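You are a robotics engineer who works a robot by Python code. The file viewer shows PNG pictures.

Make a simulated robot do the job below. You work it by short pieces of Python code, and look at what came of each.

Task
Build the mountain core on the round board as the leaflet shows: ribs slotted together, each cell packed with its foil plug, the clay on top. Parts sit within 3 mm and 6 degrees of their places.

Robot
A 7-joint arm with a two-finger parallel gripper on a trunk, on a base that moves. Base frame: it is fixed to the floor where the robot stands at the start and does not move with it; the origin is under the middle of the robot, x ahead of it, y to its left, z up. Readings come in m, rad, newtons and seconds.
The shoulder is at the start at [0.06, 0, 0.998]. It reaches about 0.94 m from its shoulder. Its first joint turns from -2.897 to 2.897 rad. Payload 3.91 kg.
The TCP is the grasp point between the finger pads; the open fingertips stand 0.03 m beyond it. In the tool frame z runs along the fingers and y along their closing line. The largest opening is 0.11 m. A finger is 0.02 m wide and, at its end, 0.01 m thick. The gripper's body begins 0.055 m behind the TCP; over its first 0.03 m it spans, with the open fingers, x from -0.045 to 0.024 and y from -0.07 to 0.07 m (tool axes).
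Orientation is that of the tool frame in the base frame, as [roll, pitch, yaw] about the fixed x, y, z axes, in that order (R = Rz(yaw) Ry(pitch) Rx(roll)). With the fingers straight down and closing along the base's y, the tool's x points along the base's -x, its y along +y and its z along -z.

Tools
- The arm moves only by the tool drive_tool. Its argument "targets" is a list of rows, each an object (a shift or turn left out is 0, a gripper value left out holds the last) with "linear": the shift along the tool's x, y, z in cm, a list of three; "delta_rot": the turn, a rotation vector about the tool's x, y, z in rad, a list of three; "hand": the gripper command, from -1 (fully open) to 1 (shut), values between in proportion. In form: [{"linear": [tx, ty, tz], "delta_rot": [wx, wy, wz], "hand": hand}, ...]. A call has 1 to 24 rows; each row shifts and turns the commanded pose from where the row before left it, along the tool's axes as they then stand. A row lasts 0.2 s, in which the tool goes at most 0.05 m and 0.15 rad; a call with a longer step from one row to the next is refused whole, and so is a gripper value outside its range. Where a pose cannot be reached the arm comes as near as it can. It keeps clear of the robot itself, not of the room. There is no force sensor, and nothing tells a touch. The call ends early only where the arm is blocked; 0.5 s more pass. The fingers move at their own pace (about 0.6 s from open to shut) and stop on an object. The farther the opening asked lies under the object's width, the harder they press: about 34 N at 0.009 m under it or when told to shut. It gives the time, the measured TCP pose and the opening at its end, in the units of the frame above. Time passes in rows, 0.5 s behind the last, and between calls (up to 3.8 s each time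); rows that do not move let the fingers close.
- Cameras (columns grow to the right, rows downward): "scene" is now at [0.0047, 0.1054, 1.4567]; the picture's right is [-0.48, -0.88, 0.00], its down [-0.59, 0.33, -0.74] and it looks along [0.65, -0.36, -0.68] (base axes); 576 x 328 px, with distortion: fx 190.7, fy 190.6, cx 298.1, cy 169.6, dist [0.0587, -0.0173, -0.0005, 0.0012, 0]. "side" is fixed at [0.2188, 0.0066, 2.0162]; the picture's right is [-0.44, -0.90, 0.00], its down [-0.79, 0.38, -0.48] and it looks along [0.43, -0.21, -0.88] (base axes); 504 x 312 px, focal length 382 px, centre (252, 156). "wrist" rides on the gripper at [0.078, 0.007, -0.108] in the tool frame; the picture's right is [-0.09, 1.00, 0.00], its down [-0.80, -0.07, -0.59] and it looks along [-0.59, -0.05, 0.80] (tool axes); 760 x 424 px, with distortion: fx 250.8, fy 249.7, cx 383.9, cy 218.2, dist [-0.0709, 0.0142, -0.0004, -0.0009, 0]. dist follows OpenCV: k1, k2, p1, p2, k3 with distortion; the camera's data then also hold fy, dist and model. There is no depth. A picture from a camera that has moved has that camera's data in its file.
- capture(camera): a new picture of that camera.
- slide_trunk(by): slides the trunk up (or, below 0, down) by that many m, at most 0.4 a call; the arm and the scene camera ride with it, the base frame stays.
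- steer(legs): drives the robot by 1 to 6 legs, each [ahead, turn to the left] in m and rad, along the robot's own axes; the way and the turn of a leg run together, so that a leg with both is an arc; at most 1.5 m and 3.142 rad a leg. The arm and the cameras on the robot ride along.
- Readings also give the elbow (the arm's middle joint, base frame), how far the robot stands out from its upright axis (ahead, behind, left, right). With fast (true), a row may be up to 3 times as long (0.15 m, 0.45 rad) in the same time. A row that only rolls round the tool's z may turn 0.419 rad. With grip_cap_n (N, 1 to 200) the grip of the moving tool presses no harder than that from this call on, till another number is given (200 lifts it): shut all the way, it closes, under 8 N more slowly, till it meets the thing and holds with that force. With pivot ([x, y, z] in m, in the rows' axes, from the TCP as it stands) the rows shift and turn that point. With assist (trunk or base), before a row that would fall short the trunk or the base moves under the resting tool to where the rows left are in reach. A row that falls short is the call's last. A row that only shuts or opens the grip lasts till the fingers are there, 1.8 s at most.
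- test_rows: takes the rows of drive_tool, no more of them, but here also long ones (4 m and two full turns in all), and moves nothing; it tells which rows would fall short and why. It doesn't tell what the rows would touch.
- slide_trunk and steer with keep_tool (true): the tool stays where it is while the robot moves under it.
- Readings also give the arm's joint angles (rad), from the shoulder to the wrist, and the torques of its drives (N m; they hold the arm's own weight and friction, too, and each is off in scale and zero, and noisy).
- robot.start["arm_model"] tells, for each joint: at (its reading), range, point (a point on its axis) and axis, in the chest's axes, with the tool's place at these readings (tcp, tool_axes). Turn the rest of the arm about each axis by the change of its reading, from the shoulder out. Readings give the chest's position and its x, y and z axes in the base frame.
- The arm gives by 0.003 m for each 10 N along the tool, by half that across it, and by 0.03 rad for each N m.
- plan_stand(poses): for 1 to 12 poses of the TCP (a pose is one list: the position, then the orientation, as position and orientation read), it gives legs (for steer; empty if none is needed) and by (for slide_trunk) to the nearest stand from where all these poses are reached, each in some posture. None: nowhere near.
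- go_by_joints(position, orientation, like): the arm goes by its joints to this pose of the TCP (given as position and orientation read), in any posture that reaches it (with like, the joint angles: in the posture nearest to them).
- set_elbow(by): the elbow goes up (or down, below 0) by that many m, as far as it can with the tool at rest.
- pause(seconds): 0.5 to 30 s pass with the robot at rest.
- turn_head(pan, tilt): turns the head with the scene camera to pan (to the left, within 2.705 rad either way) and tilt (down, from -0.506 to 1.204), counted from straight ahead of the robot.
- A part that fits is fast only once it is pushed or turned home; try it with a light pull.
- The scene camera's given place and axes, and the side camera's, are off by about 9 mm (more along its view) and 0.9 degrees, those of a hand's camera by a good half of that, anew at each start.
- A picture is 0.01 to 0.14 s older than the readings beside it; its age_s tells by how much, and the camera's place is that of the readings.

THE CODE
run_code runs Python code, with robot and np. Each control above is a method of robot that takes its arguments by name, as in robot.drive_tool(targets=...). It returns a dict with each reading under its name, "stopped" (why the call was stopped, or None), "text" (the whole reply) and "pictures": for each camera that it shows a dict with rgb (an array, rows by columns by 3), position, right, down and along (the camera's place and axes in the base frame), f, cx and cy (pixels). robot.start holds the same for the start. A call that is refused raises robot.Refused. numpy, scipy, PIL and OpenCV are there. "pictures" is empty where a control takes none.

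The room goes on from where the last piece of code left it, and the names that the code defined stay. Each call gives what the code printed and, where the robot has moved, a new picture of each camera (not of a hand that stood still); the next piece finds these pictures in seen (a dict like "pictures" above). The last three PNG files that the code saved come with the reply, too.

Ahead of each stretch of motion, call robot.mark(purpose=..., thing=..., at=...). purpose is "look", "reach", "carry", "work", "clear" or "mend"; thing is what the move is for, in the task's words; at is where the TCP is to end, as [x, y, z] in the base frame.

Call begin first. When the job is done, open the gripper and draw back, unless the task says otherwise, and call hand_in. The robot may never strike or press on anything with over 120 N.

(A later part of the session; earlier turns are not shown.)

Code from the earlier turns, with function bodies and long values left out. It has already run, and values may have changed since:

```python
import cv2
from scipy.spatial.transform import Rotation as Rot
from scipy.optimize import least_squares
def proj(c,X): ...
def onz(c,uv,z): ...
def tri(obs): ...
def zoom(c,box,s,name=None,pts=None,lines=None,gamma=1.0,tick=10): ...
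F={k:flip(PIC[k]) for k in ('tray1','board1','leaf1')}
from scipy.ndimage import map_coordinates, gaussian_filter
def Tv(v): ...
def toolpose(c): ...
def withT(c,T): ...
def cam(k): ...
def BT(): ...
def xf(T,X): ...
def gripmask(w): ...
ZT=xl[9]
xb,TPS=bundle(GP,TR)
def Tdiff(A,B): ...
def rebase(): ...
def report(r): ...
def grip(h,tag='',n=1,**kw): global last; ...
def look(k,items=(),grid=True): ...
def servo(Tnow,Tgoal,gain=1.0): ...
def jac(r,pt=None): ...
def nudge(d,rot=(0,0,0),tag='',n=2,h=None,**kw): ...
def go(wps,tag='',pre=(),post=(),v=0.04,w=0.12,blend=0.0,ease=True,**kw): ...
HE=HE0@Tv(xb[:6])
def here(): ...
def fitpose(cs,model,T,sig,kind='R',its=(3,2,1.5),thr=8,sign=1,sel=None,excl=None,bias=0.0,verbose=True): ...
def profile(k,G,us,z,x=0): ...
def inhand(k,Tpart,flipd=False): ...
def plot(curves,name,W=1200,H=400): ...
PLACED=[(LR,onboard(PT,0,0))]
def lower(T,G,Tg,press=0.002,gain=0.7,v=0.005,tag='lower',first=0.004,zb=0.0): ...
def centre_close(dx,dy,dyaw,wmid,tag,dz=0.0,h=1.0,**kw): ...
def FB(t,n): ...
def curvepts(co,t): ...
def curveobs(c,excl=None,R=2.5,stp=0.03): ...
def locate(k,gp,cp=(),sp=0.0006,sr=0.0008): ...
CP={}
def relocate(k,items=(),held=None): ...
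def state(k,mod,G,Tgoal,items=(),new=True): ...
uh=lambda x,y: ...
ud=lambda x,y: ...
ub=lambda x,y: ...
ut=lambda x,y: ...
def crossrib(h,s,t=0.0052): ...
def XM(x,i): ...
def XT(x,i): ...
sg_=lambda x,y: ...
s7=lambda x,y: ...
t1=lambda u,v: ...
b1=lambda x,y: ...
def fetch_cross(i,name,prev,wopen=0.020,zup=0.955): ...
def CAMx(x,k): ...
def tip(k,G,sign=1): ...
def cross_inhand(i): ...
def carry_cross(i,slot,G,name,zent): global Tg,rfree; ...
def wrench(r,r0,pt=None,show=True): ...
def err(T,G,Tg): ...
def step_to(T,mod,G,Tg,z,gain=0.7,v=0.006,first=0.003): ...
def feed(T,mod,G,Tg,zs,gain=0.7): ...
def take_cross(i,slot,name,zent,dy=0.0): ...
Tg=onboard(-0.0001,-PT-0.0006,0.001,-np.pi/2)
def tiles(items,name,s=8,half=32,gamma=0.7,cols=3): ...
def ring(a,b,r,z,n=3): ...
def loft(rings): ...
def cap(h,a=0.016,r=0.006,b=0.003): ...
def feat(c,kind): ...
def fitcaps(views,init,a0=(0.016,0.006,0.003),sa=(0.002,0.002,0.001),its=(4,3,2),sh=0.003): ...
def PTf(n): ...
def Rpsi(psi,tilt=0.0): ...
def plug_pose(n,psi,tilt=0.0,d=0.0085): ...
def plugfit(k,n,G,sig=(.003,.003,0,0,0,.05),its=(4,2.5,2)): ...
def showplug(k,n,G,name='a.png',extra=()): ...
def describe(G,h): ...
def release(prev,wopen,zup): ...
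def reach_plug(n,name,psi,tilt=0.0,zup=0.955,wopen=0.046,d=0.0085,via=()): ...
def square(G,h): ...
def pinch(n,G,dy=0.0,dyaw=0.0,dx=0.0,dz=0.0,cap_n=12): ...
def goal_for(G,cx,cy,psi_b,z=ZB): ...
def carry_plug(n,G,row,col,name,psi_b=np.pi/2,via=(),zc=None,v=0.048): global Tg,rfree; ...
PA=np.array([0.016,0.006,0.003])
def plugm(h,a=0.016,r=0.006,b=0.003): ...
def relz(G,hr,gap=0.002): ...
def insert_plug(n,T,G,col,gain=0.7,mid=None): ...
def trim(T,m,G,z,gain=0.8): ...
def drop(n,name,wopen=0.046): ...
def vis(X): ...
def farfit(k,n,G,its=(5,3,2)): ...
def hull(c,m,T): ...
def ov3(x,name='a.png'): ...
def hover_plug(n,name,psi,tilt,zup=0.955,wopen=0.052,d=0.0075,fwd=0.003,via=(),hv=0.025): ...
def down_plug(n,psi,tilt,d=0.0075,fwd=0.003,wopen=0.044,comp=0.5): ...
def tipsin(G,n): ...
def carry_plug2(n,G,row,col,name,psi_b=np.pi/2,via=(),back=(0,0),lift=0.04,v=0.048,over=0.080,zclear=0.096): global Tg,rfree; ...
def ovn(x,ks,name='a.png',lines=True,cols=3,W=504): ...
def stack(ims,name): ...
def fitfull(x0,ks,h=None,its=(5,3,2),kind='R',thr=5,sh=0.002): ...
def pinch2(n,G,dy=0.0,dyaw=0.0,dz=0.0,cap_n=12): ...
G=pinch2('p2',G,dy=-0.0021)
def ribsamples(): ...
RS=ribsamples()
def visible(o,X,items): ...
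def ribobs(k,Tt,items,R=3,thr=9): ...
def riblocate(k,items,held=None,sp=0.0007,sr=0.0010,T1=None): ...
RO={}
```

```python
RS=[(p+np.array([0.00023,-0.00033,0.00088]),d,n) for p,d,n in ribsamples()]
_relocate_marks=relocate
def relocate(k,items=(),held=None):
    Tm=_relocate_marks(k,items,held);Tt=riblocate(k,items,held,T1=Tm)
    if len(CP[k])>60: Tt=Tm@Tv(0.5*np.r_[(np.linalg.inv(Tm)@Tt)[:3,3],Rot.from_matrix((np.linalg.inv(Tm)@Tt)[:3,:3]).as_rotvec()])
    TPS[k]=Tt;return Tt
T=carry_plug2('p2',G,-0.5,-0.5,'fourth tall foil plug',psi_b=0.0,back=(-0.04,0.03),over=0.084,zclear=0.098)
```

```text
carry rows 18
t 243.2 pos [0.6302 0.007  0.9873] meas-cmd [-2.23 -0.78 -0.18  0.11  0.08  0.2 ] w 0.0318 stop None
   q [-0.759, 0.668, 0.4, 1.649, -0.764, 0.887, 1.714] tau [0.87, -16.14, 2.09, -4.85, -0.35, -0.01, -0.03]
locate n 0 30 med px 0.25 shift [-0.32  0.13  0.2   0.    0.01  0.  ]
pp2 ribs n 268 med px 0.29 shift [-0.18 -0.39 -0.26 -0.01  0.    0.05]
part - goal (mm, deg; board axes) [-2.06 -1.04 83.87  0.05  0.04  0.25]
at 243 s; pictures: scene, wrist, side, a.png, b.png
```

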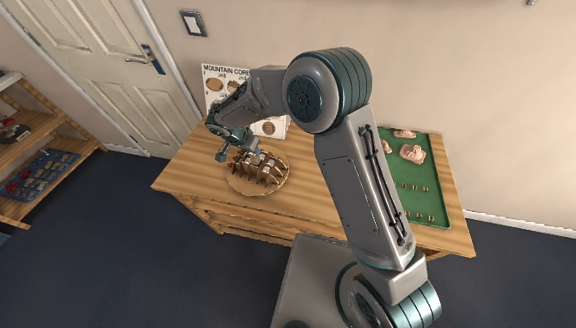

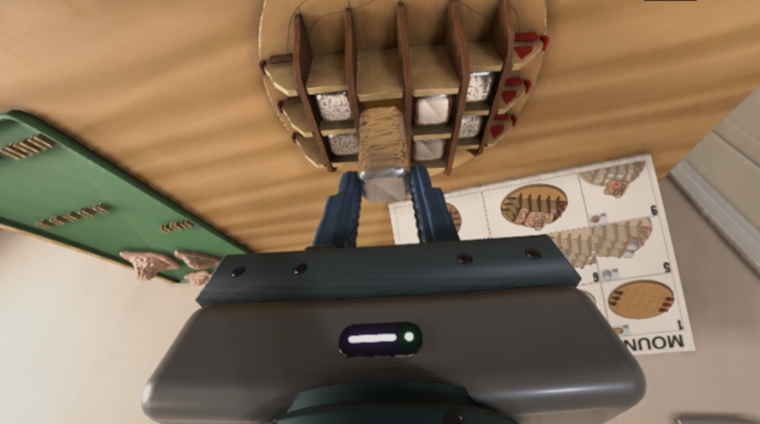

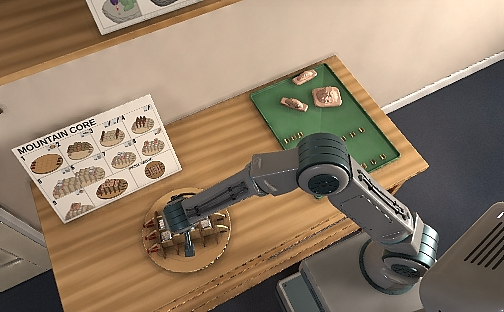

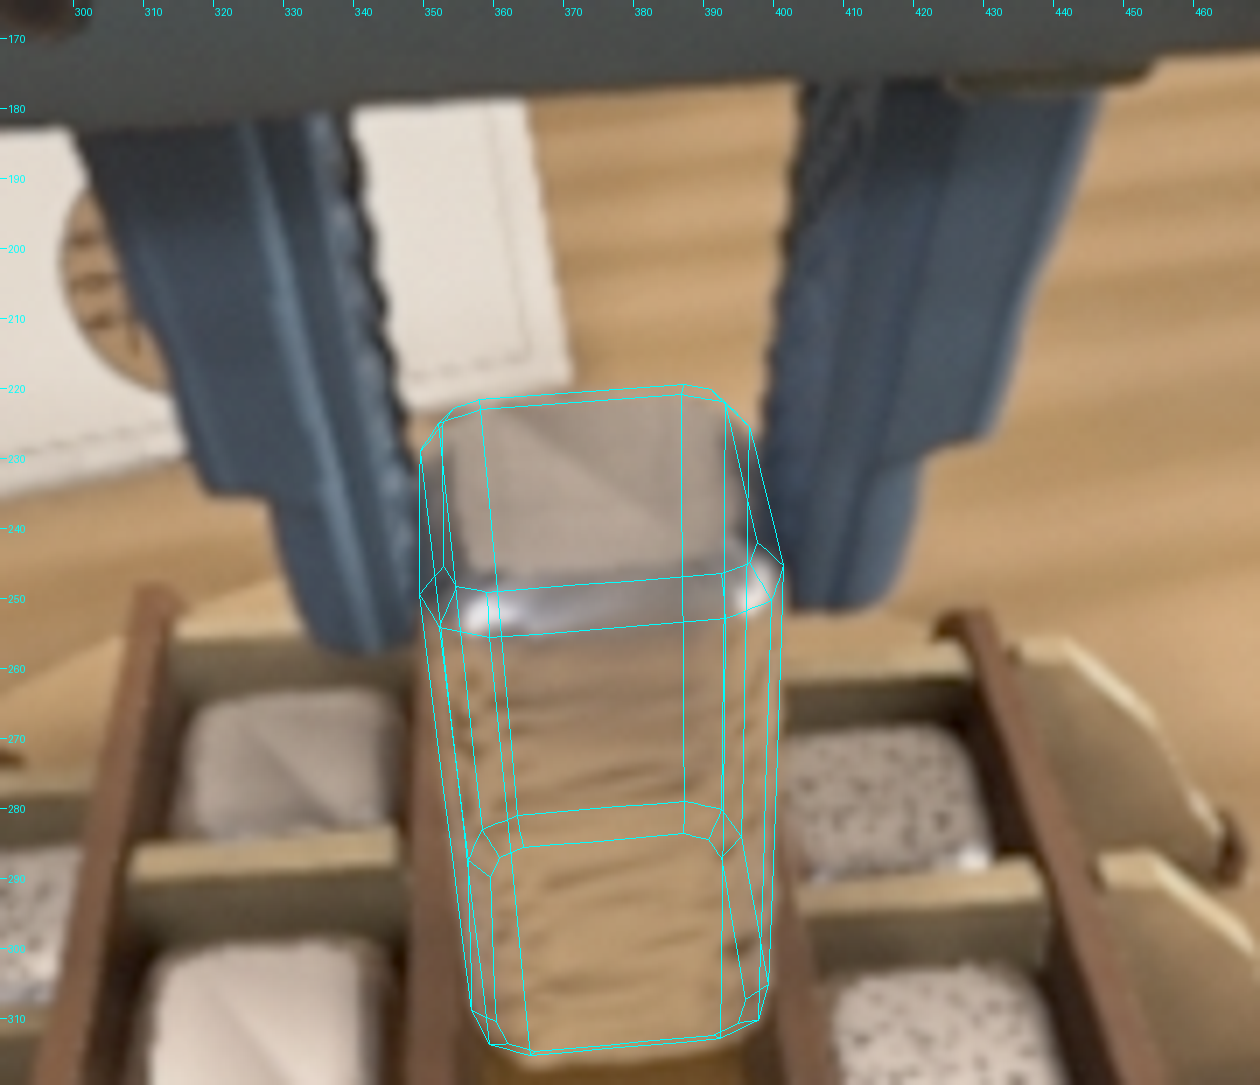

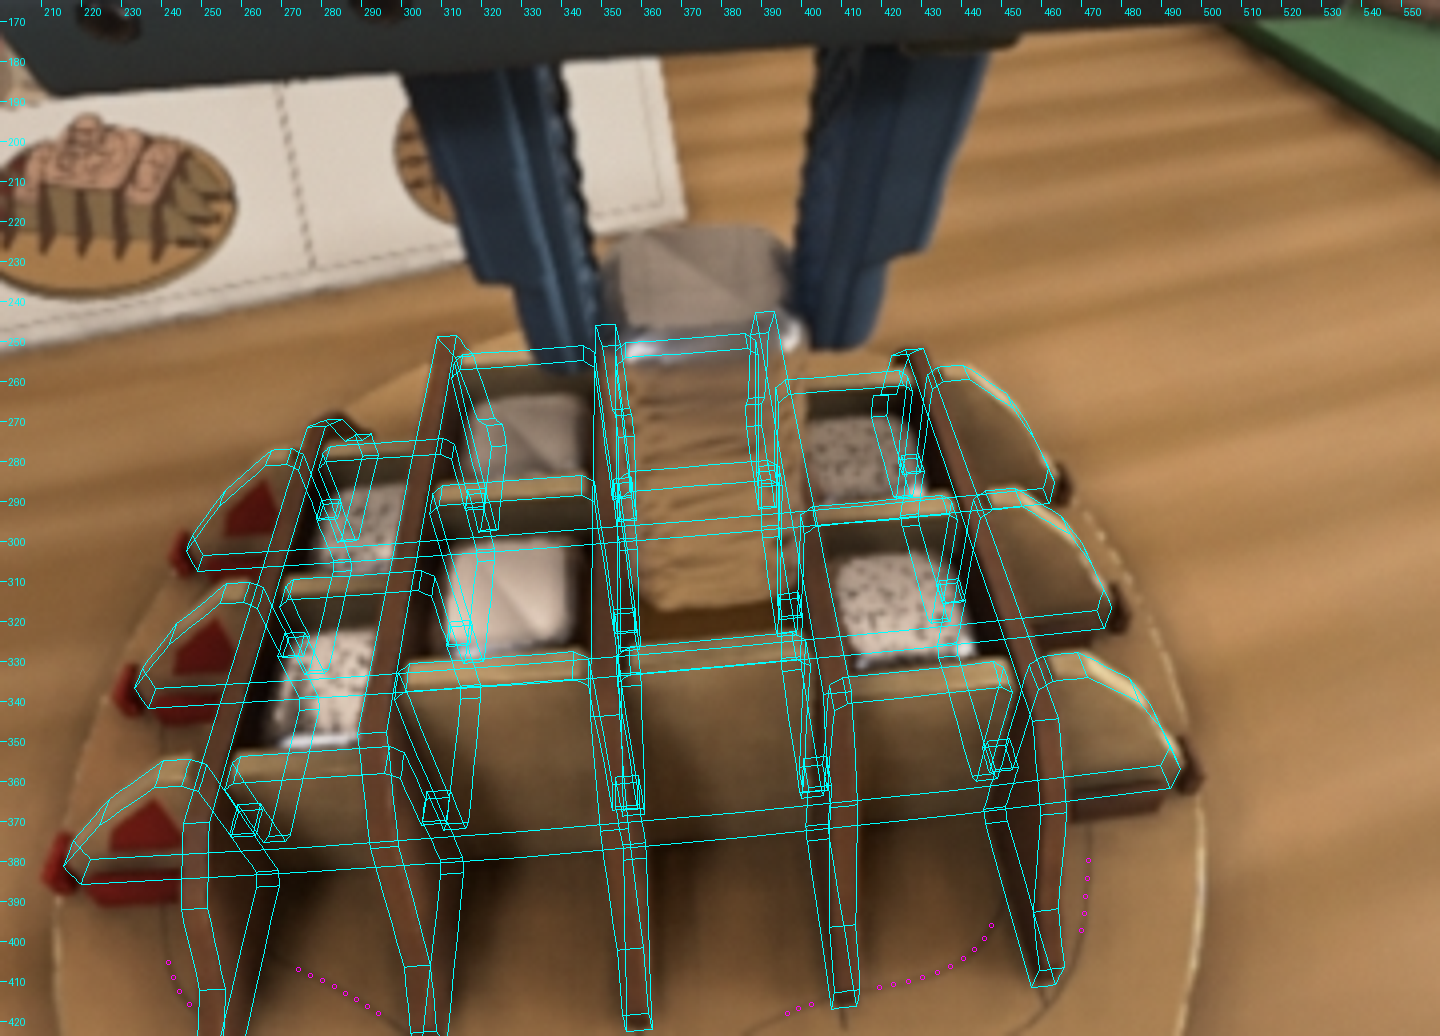

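```python
G[0,3]+=0.0005
T=insert_plug('p2',T,G,-0.5,gain=0.5,mid=0.070)
```

```text
release height 0.021646137191685275
down rows 2
t 243.9 pos [0.6335 0.0076 0.9754] meas-cmd [-0.68 -0.84  0.89  0.06  0.08  0.35] w 0.0318 stop None
   q [-0.766, 0.689, 0.386, 1.653, -0.78, 0.864, 1.728] tau [0.35, -16.27, 1.8, -4.97, -0.29, 0.06, 0.01]
locate n 0 29 med px 0.29 shift [-0.01 -0.03 -0.02  0.   -0.   -0.  ]
s29 ribs n 258 med px 0.29 shift [ 0.08 -0.65 -0.75 -0.01  0.    0.03]
part - goal (mm, deg; board axes) [ 0.18 -0.7  70.54 -0.01  0.05  0.25]
force on tool (board axes) [ 0.38  0.02 -0.36  0.05  0.05  0.06]
down rows 6
t 245.5 pos [0.6361 0.0092 0.9256] meas-cmd [ 2.25 -0.23  0.25  0.13  0.11  0.43] w 0.0318 stop None
   q [-0.799, 0.768, 0.332, 1.662, -0.831, 0.78, 1.792] tau [0.09, -16.35, 1.47, -4.76, -0.43, 0.05, 0.06]
locate n 0 57 med px 0.29 shift [-0.38  0.01  0.03 -0.01  0.    0.04]
s30 ribs n 197 med px 0.32 shift [-0.33 -0.62 -0.25  0.01 -0.    0.04]
part - goal (mm, deg; board axes) [ 2.19  0.4  21.49  0.07  0.1   0.22]
force on tool (board axes) [ 0.24 -0.1   0.    0.02  0.23  0.08]
fit n [23] med 0.29 d mm [ 0.41 -0.64  0.  ] deg [0. 0. 0.] sd [0.13 0.42 0.  ] [0. 0. 0.]
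plug top in tool mm [-1.2 -0.6 22.1] face angle 0.0
at 246 s; pictures: scene, wrist, side, a.png
```

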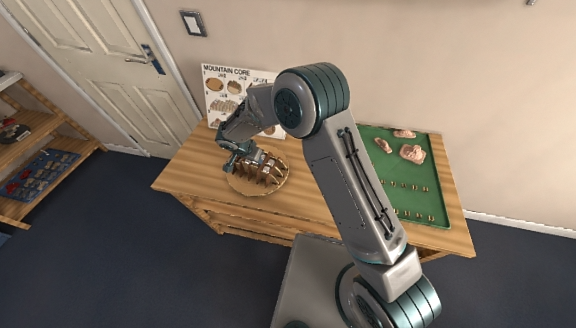

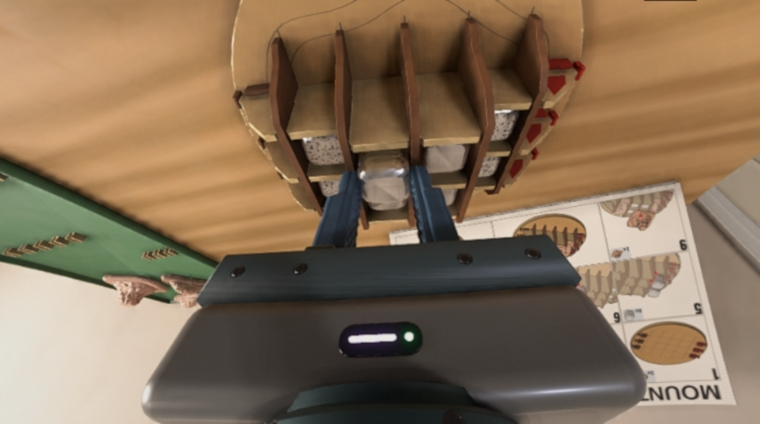

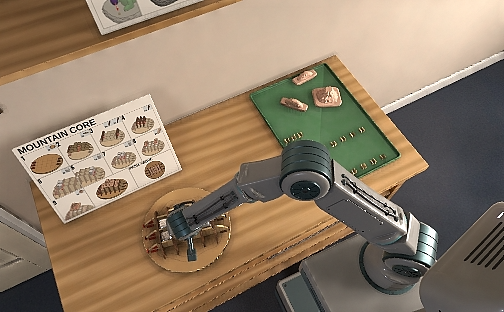

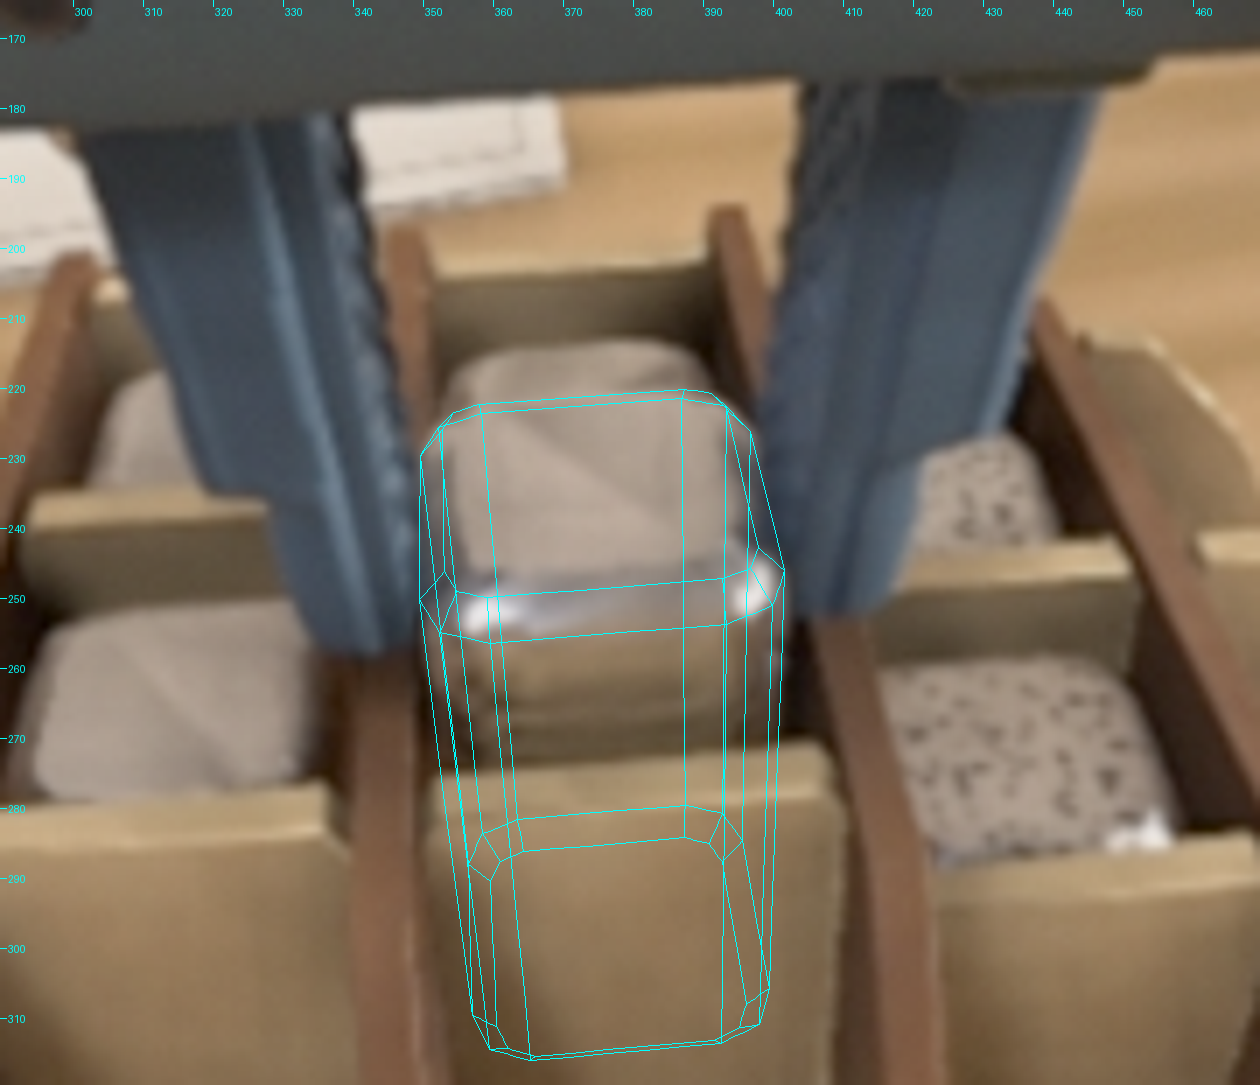

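```python
T=trim(T,plugm(0.067,*PA),G,0.0212,gain=0.8)
e=err(T,G,Tg)
if np.hypot(e[0],e[1])<1.4: drop('p2','fourth tall foil plug')
```

```text
t 246.1 pos [0.6343 0.0079 0.9249] meas-cmd [ 1.8  -0.69  0.08  0.15  0.1   0.47] w 0.0318 stop None
   q [-0.803, 0.766, 0.332, 1.667, -0.833, 0.778, 1.798] tau [0.11, -16.75, 1.4, -4.49, -0.41, 0.03, 0.05]
locate n 0 64 med px 0.24 shift [-0.35 -0.17  0.11 -0.02  0.01  0.06]
s31 ribs n 183 med px 0.35 shift [-0.41 -0.77  0.34  0.01 -0.01  0.03]
part - goal (mm, deg; board axes) [ 0.37  0.01 21.11  0.1   0.05  0.23]
t 246.7 pos [0.6345 0.0081 0.9248] meas-cmd [ 1.99 -0.48 -0.06  0.16  0.08 -0.05] w 0.046 stop None
   q [-0.805, 0.768, 0.33, 1.663, -0.829, 0.782, 1.803] tau [0.35, -16.15, 1.73, -4.53, -0.31, 0.1, 0.02]
locate n 0 63 med px 0.27 shift [-0.52 -0.41  0.01 -0.01  0.    0.03]
rp2 ribs n 218 med px 0.39 shift [-0.51 -0.92  0.08 -0.02 -0.    0.03]
at 247 s; pictures: scene, wrist, side, a.png
```

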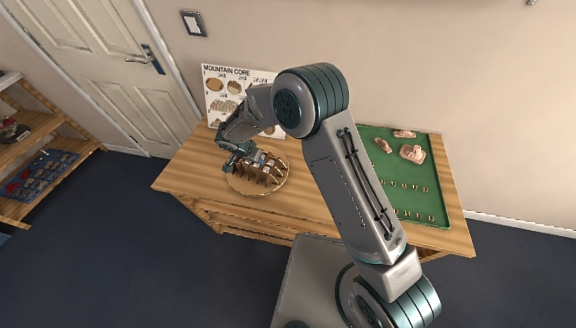

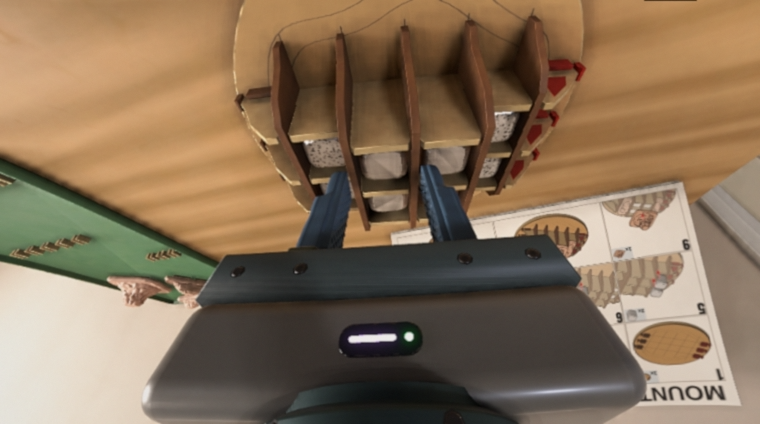

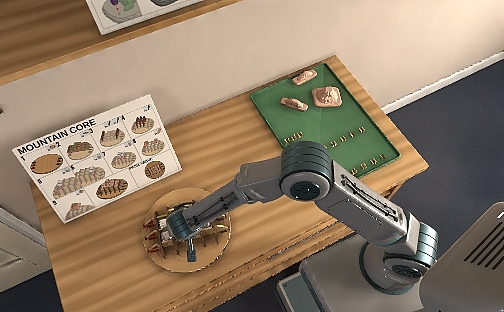

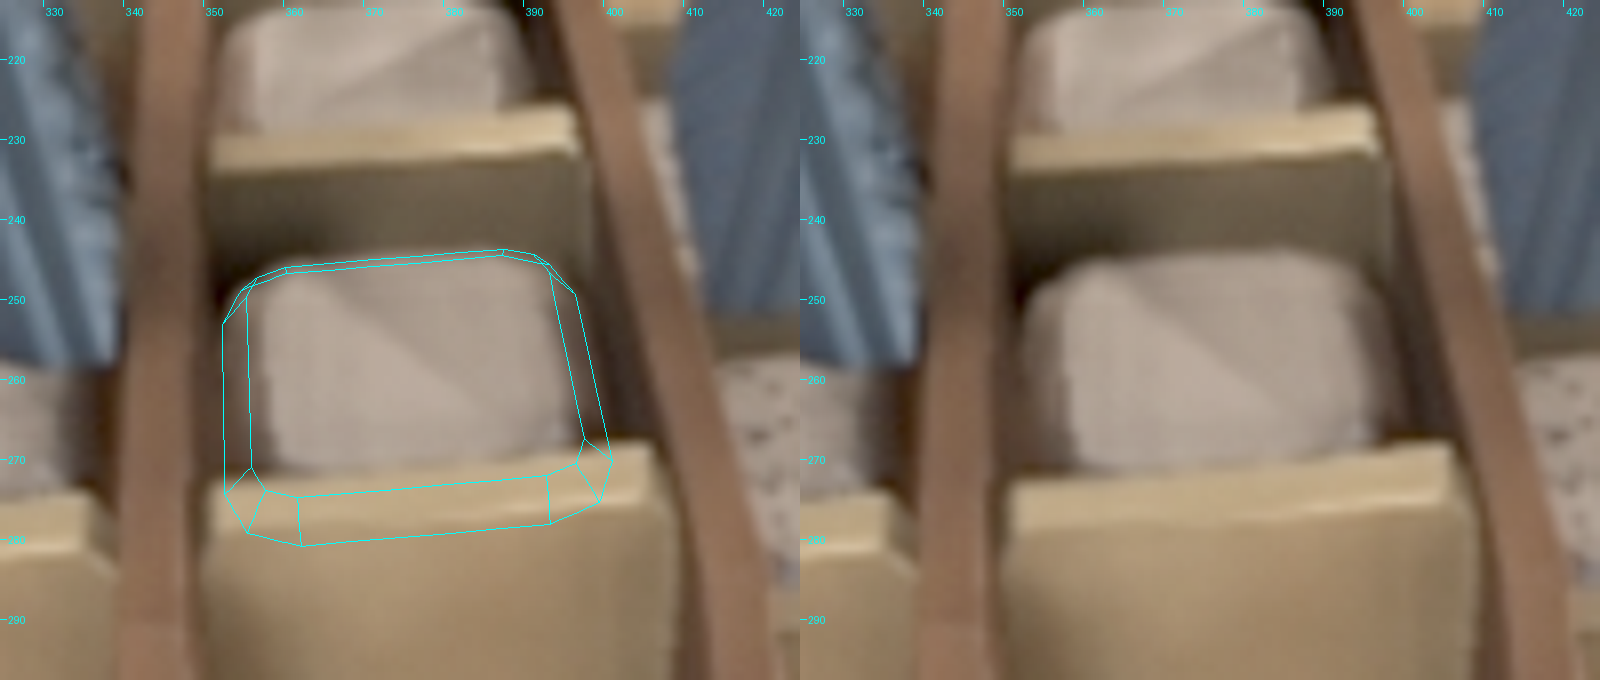

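```python
def crop(k,X,hw,hh,s,gamma=0.8,lines=None):
    c=cam(k);u,v=proj(c,X)[0];return zoom(c,(u-hw,v-hh,u+hw,v+hh),s,gamma=gamma,lines=lines)
XB=[1.03,-0.62,0.82];XA=[0.93,-0.52,0.82];XP=[0.90,-0.645,0.825]
stack([crop('dp3',XB,100,50,7),crop('hp3',XB,100,50,7)],'a.png')
stack([crop('gp1',XB,85,45,8),crop('gp2',XB,70,45,8)],'b.png')
stack([crop('dp5',XA,75,60,6),crop('dp2',XA,125,60,6)],'c.png')
```

```text
at 247 s; pictures: a.png, b.png, c.png
```

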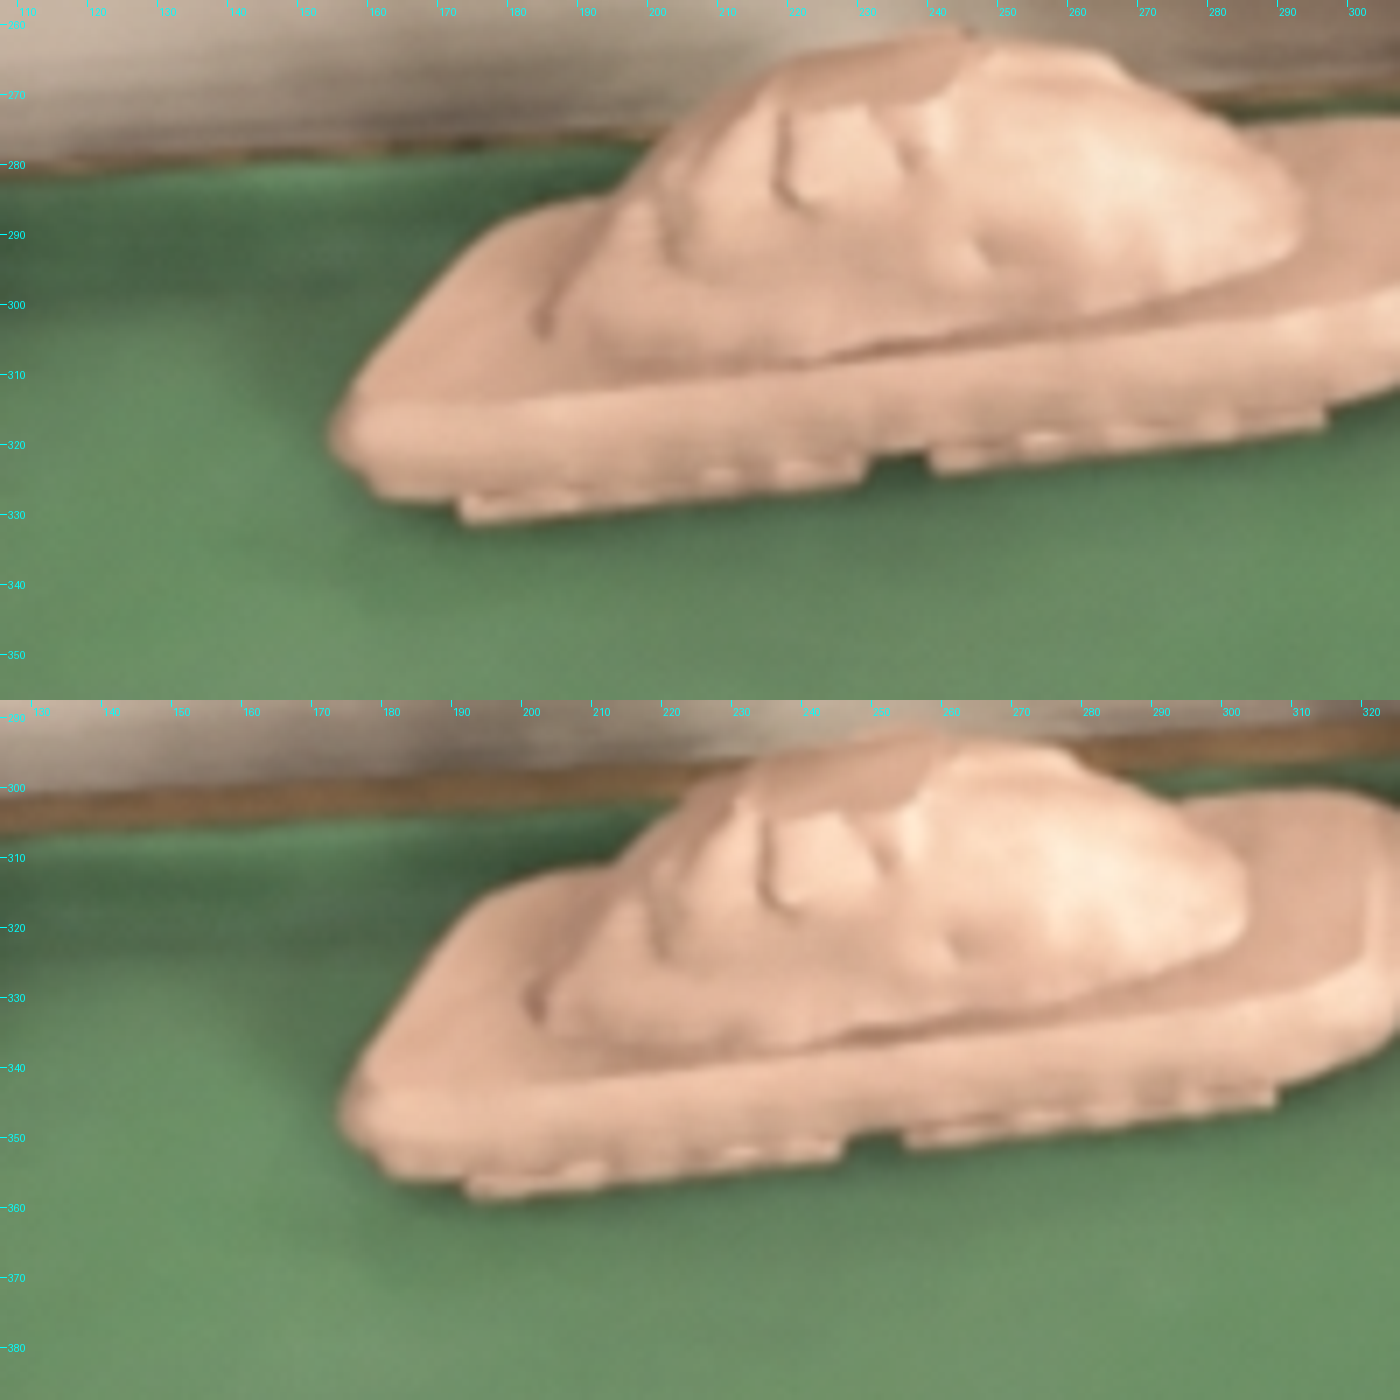

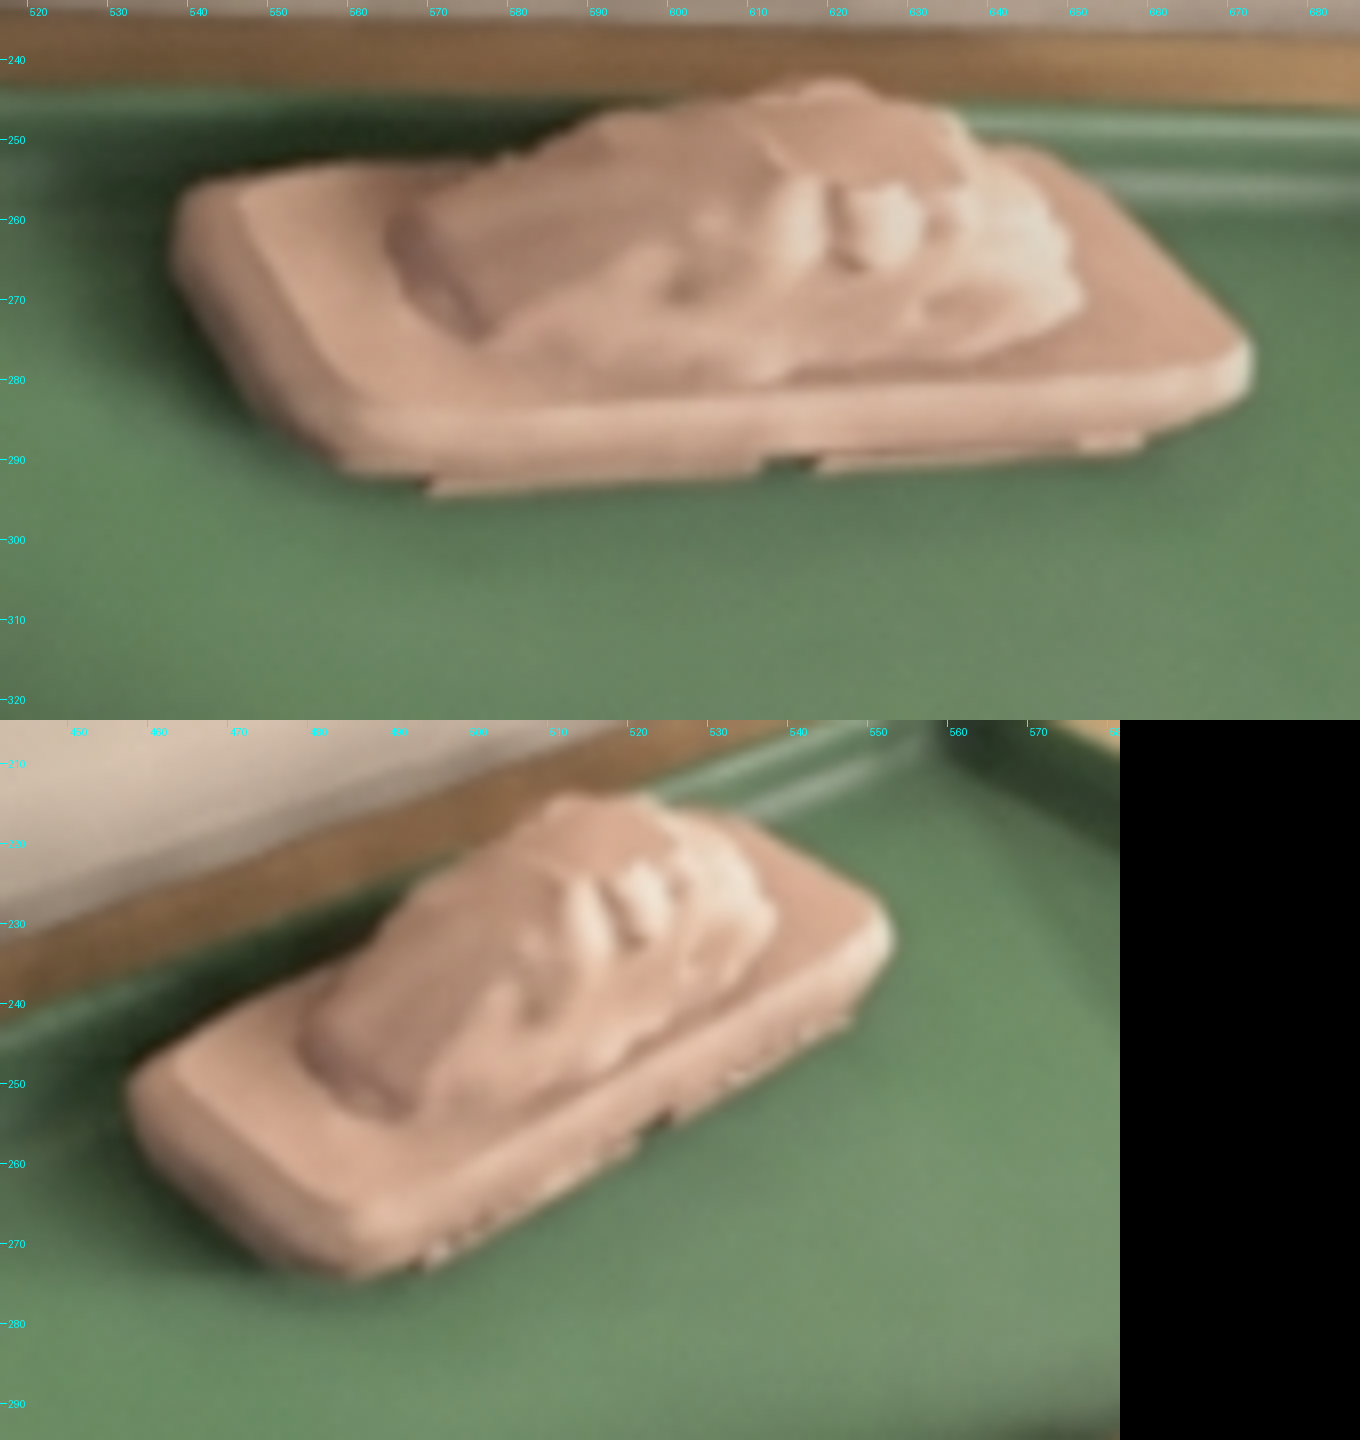

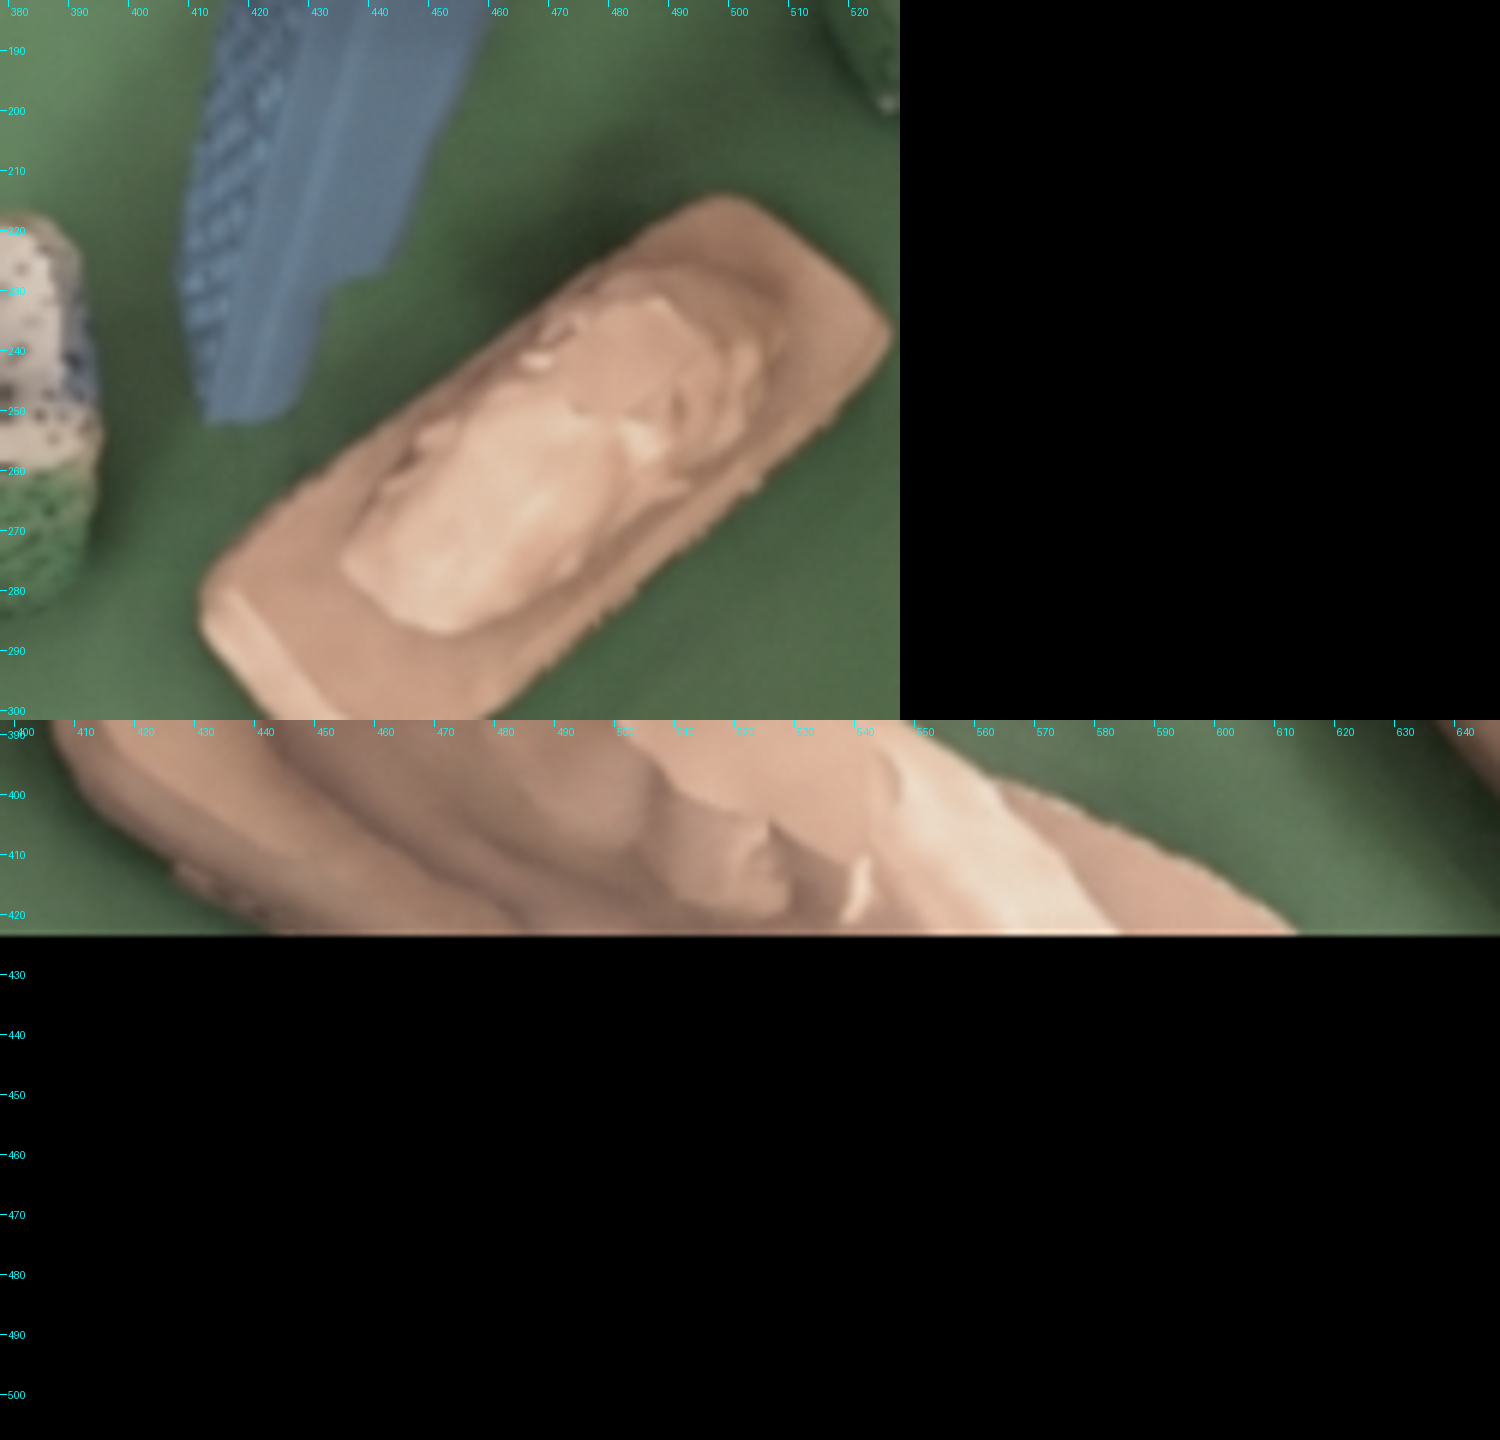

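```python
obs={'dp3':[(173.3,331.3),(231,324.8),(240.7,324.2),(297,317.6)],'hp3':[(192.3,359.3),(246,352.6),(254.8,351.7),(308,345.2)],'gp1':[(570.3,294.6),(612,292),(618.5,291.8),(659.5,289.3)],'gp2':[(494.3,273.5),(521.3,258),(525.7,255.3),(548,242.5)]}
for k,L in obs.items(): print(k,[np.round(onz(cam(k),p,ZT)[:2]*1e3,1).tolist() for p in L])
for i in range(4): print(tri([(cam(k),obs[k][i]) for k in obs]))
print(vis(XA));print(vis(XP))
stack([crop('dp4',XA,90,60,6),crop('gp1',XA,90,60,6)],'a.png')
stack([crop('gp6',XP,90,60,7),crop('dp8',XP,90,60,7)],'b.png')
stack([crop('hC',XP,90,75,6),crop('dp2',XP,130,80,5)],'c.png')
```

```text
dp3 [[1024.8, -594.9], [1028.8, -631.2], [1029.0, -637.6], [1032.8, -673.3]]
hp3 [[1025.5, -593.6], [1029.8, -629.8], [1030.3, -635.9], [1034.0, -672.4]]
gp1 [[1023.0, -597.8], [1026.8, -634.0], [1027.2, -639.6], [1031.1, -676.1]]
gp2 [[1024.9, -598.6], [1028.3, -634.8], [1029.1, -641.3], [1032.3, -676.2]]
(array([ 1.0229, -0.5965,  0.8083]), [0.94, 1.24, 1.45, 0.74])
(array([ 1.0267, -0.6323,  0.8084]), [1.05, 1.7, 1.51, 0.33])
(array([ 1.0272, -0.6383,  0.8083]), [1.21, 1.79, 1.55, 0.56])
(array([ 1.0308, -0.6738,  0.8082]), [0.72, 1.75, 1.42, 0.37])
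[('tray1', 0.504, 334, 202), ('board1', 0.701, 659, 147), ('hC', 0.338, 513, 213), ('dC', 0.292, 537, 177), ('gC', 0.291, 536, 177), ('dB', 0.252, 510, 208), ('gB', 0.253, 511, 208), ('pX4_1', 0.764, 644, 68), ('s1', 0.762, 651, 62), ('s2', 0.756, 659, 48), ('s3', 0.754, 664, 40), ('pX2_1', 0.751, 605, 97), ('s7', 0.747, 611, 89), ('s8', 0.738, 622, 76), ('s9', 0.731, 629, 64), ('s10', 0.728, 633, 60), ('pX1_1', 0.724, 590, 97), ('dp5', 0.208, 454, 242), ('gp5', 0.206, 460, 241), ('dp4', 0.192, 379, 368), ('gp4', 0.191, 392, 369), ('pp1', 0.697, 577, 150), ('s28', 0.678, 592, 125), ('rp1', 0.678, 592, 125), ('s29', 0.726, 564, 160), ('s30', 0.711, 573, 140), ('s31', 0.712, 572, 139), ('rp2', 0.713, 570, 139)]
[('tray1', 0.485, 399, 208), ('board1', 0.781, 741, 160), ('hC', 0.279, 533, 325), ('dC', 0.224, 575, 308), ('gC', 0.222, 574, 307), ('dB', 0.19, 505, 364), ('gB', 0.19, 505, 365), ('pX4_1', 0.86, 708, 66), ('s1', 0.858, 716, 59), ('s2', 0.853, 729, 44), ('s3', 0.851, 736, 36), ('pX3_1', 0.735, 625, 78), ('s4', 0.731, 629, 72), ('s5', 0.721, 644, 53), ('s6', 0.719, 647, 48), ('pX2_1', 0.842, 661, 96), ('s7', 0.839, 668, 88), ('s8', 0.831, 683, 74), ('s9', 0.824, 693, 62), ('s10', 0.822, 698, 58), ('pX1_1', 0.811, 647, 96), ('s11', 0.804, 651, 89), ('s12', 0.795, 664, 73), ('s13', 0.79, 676, 62), ('s14', 0.789, 676, 57), ('pX0_1', 0.778, 631, 95), ('s15', 0.773, 630, 90), ('s16', 0.761, 649, 70), ('s17', 0.757, 654, 63), ('s18', 0.754, 660, 57), ('dp6', 0.343, 629, 202), ('gp6', 0.34, 640, 215), ('pp1', 0.784, 633, 148), ('s28', 0.767, 651, 123), ('rp1', 0.768, 650, 123), ('pp2', 0.815, 612, 162), ('s29', 0.81, 616, 157), ('s30', 0.796, 627, 137), ('s31', 0.797, 626, 137), ('rp2', 0.798, 623, 136)]
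at 247 s; pictures: a.png, b.png, c.png
```

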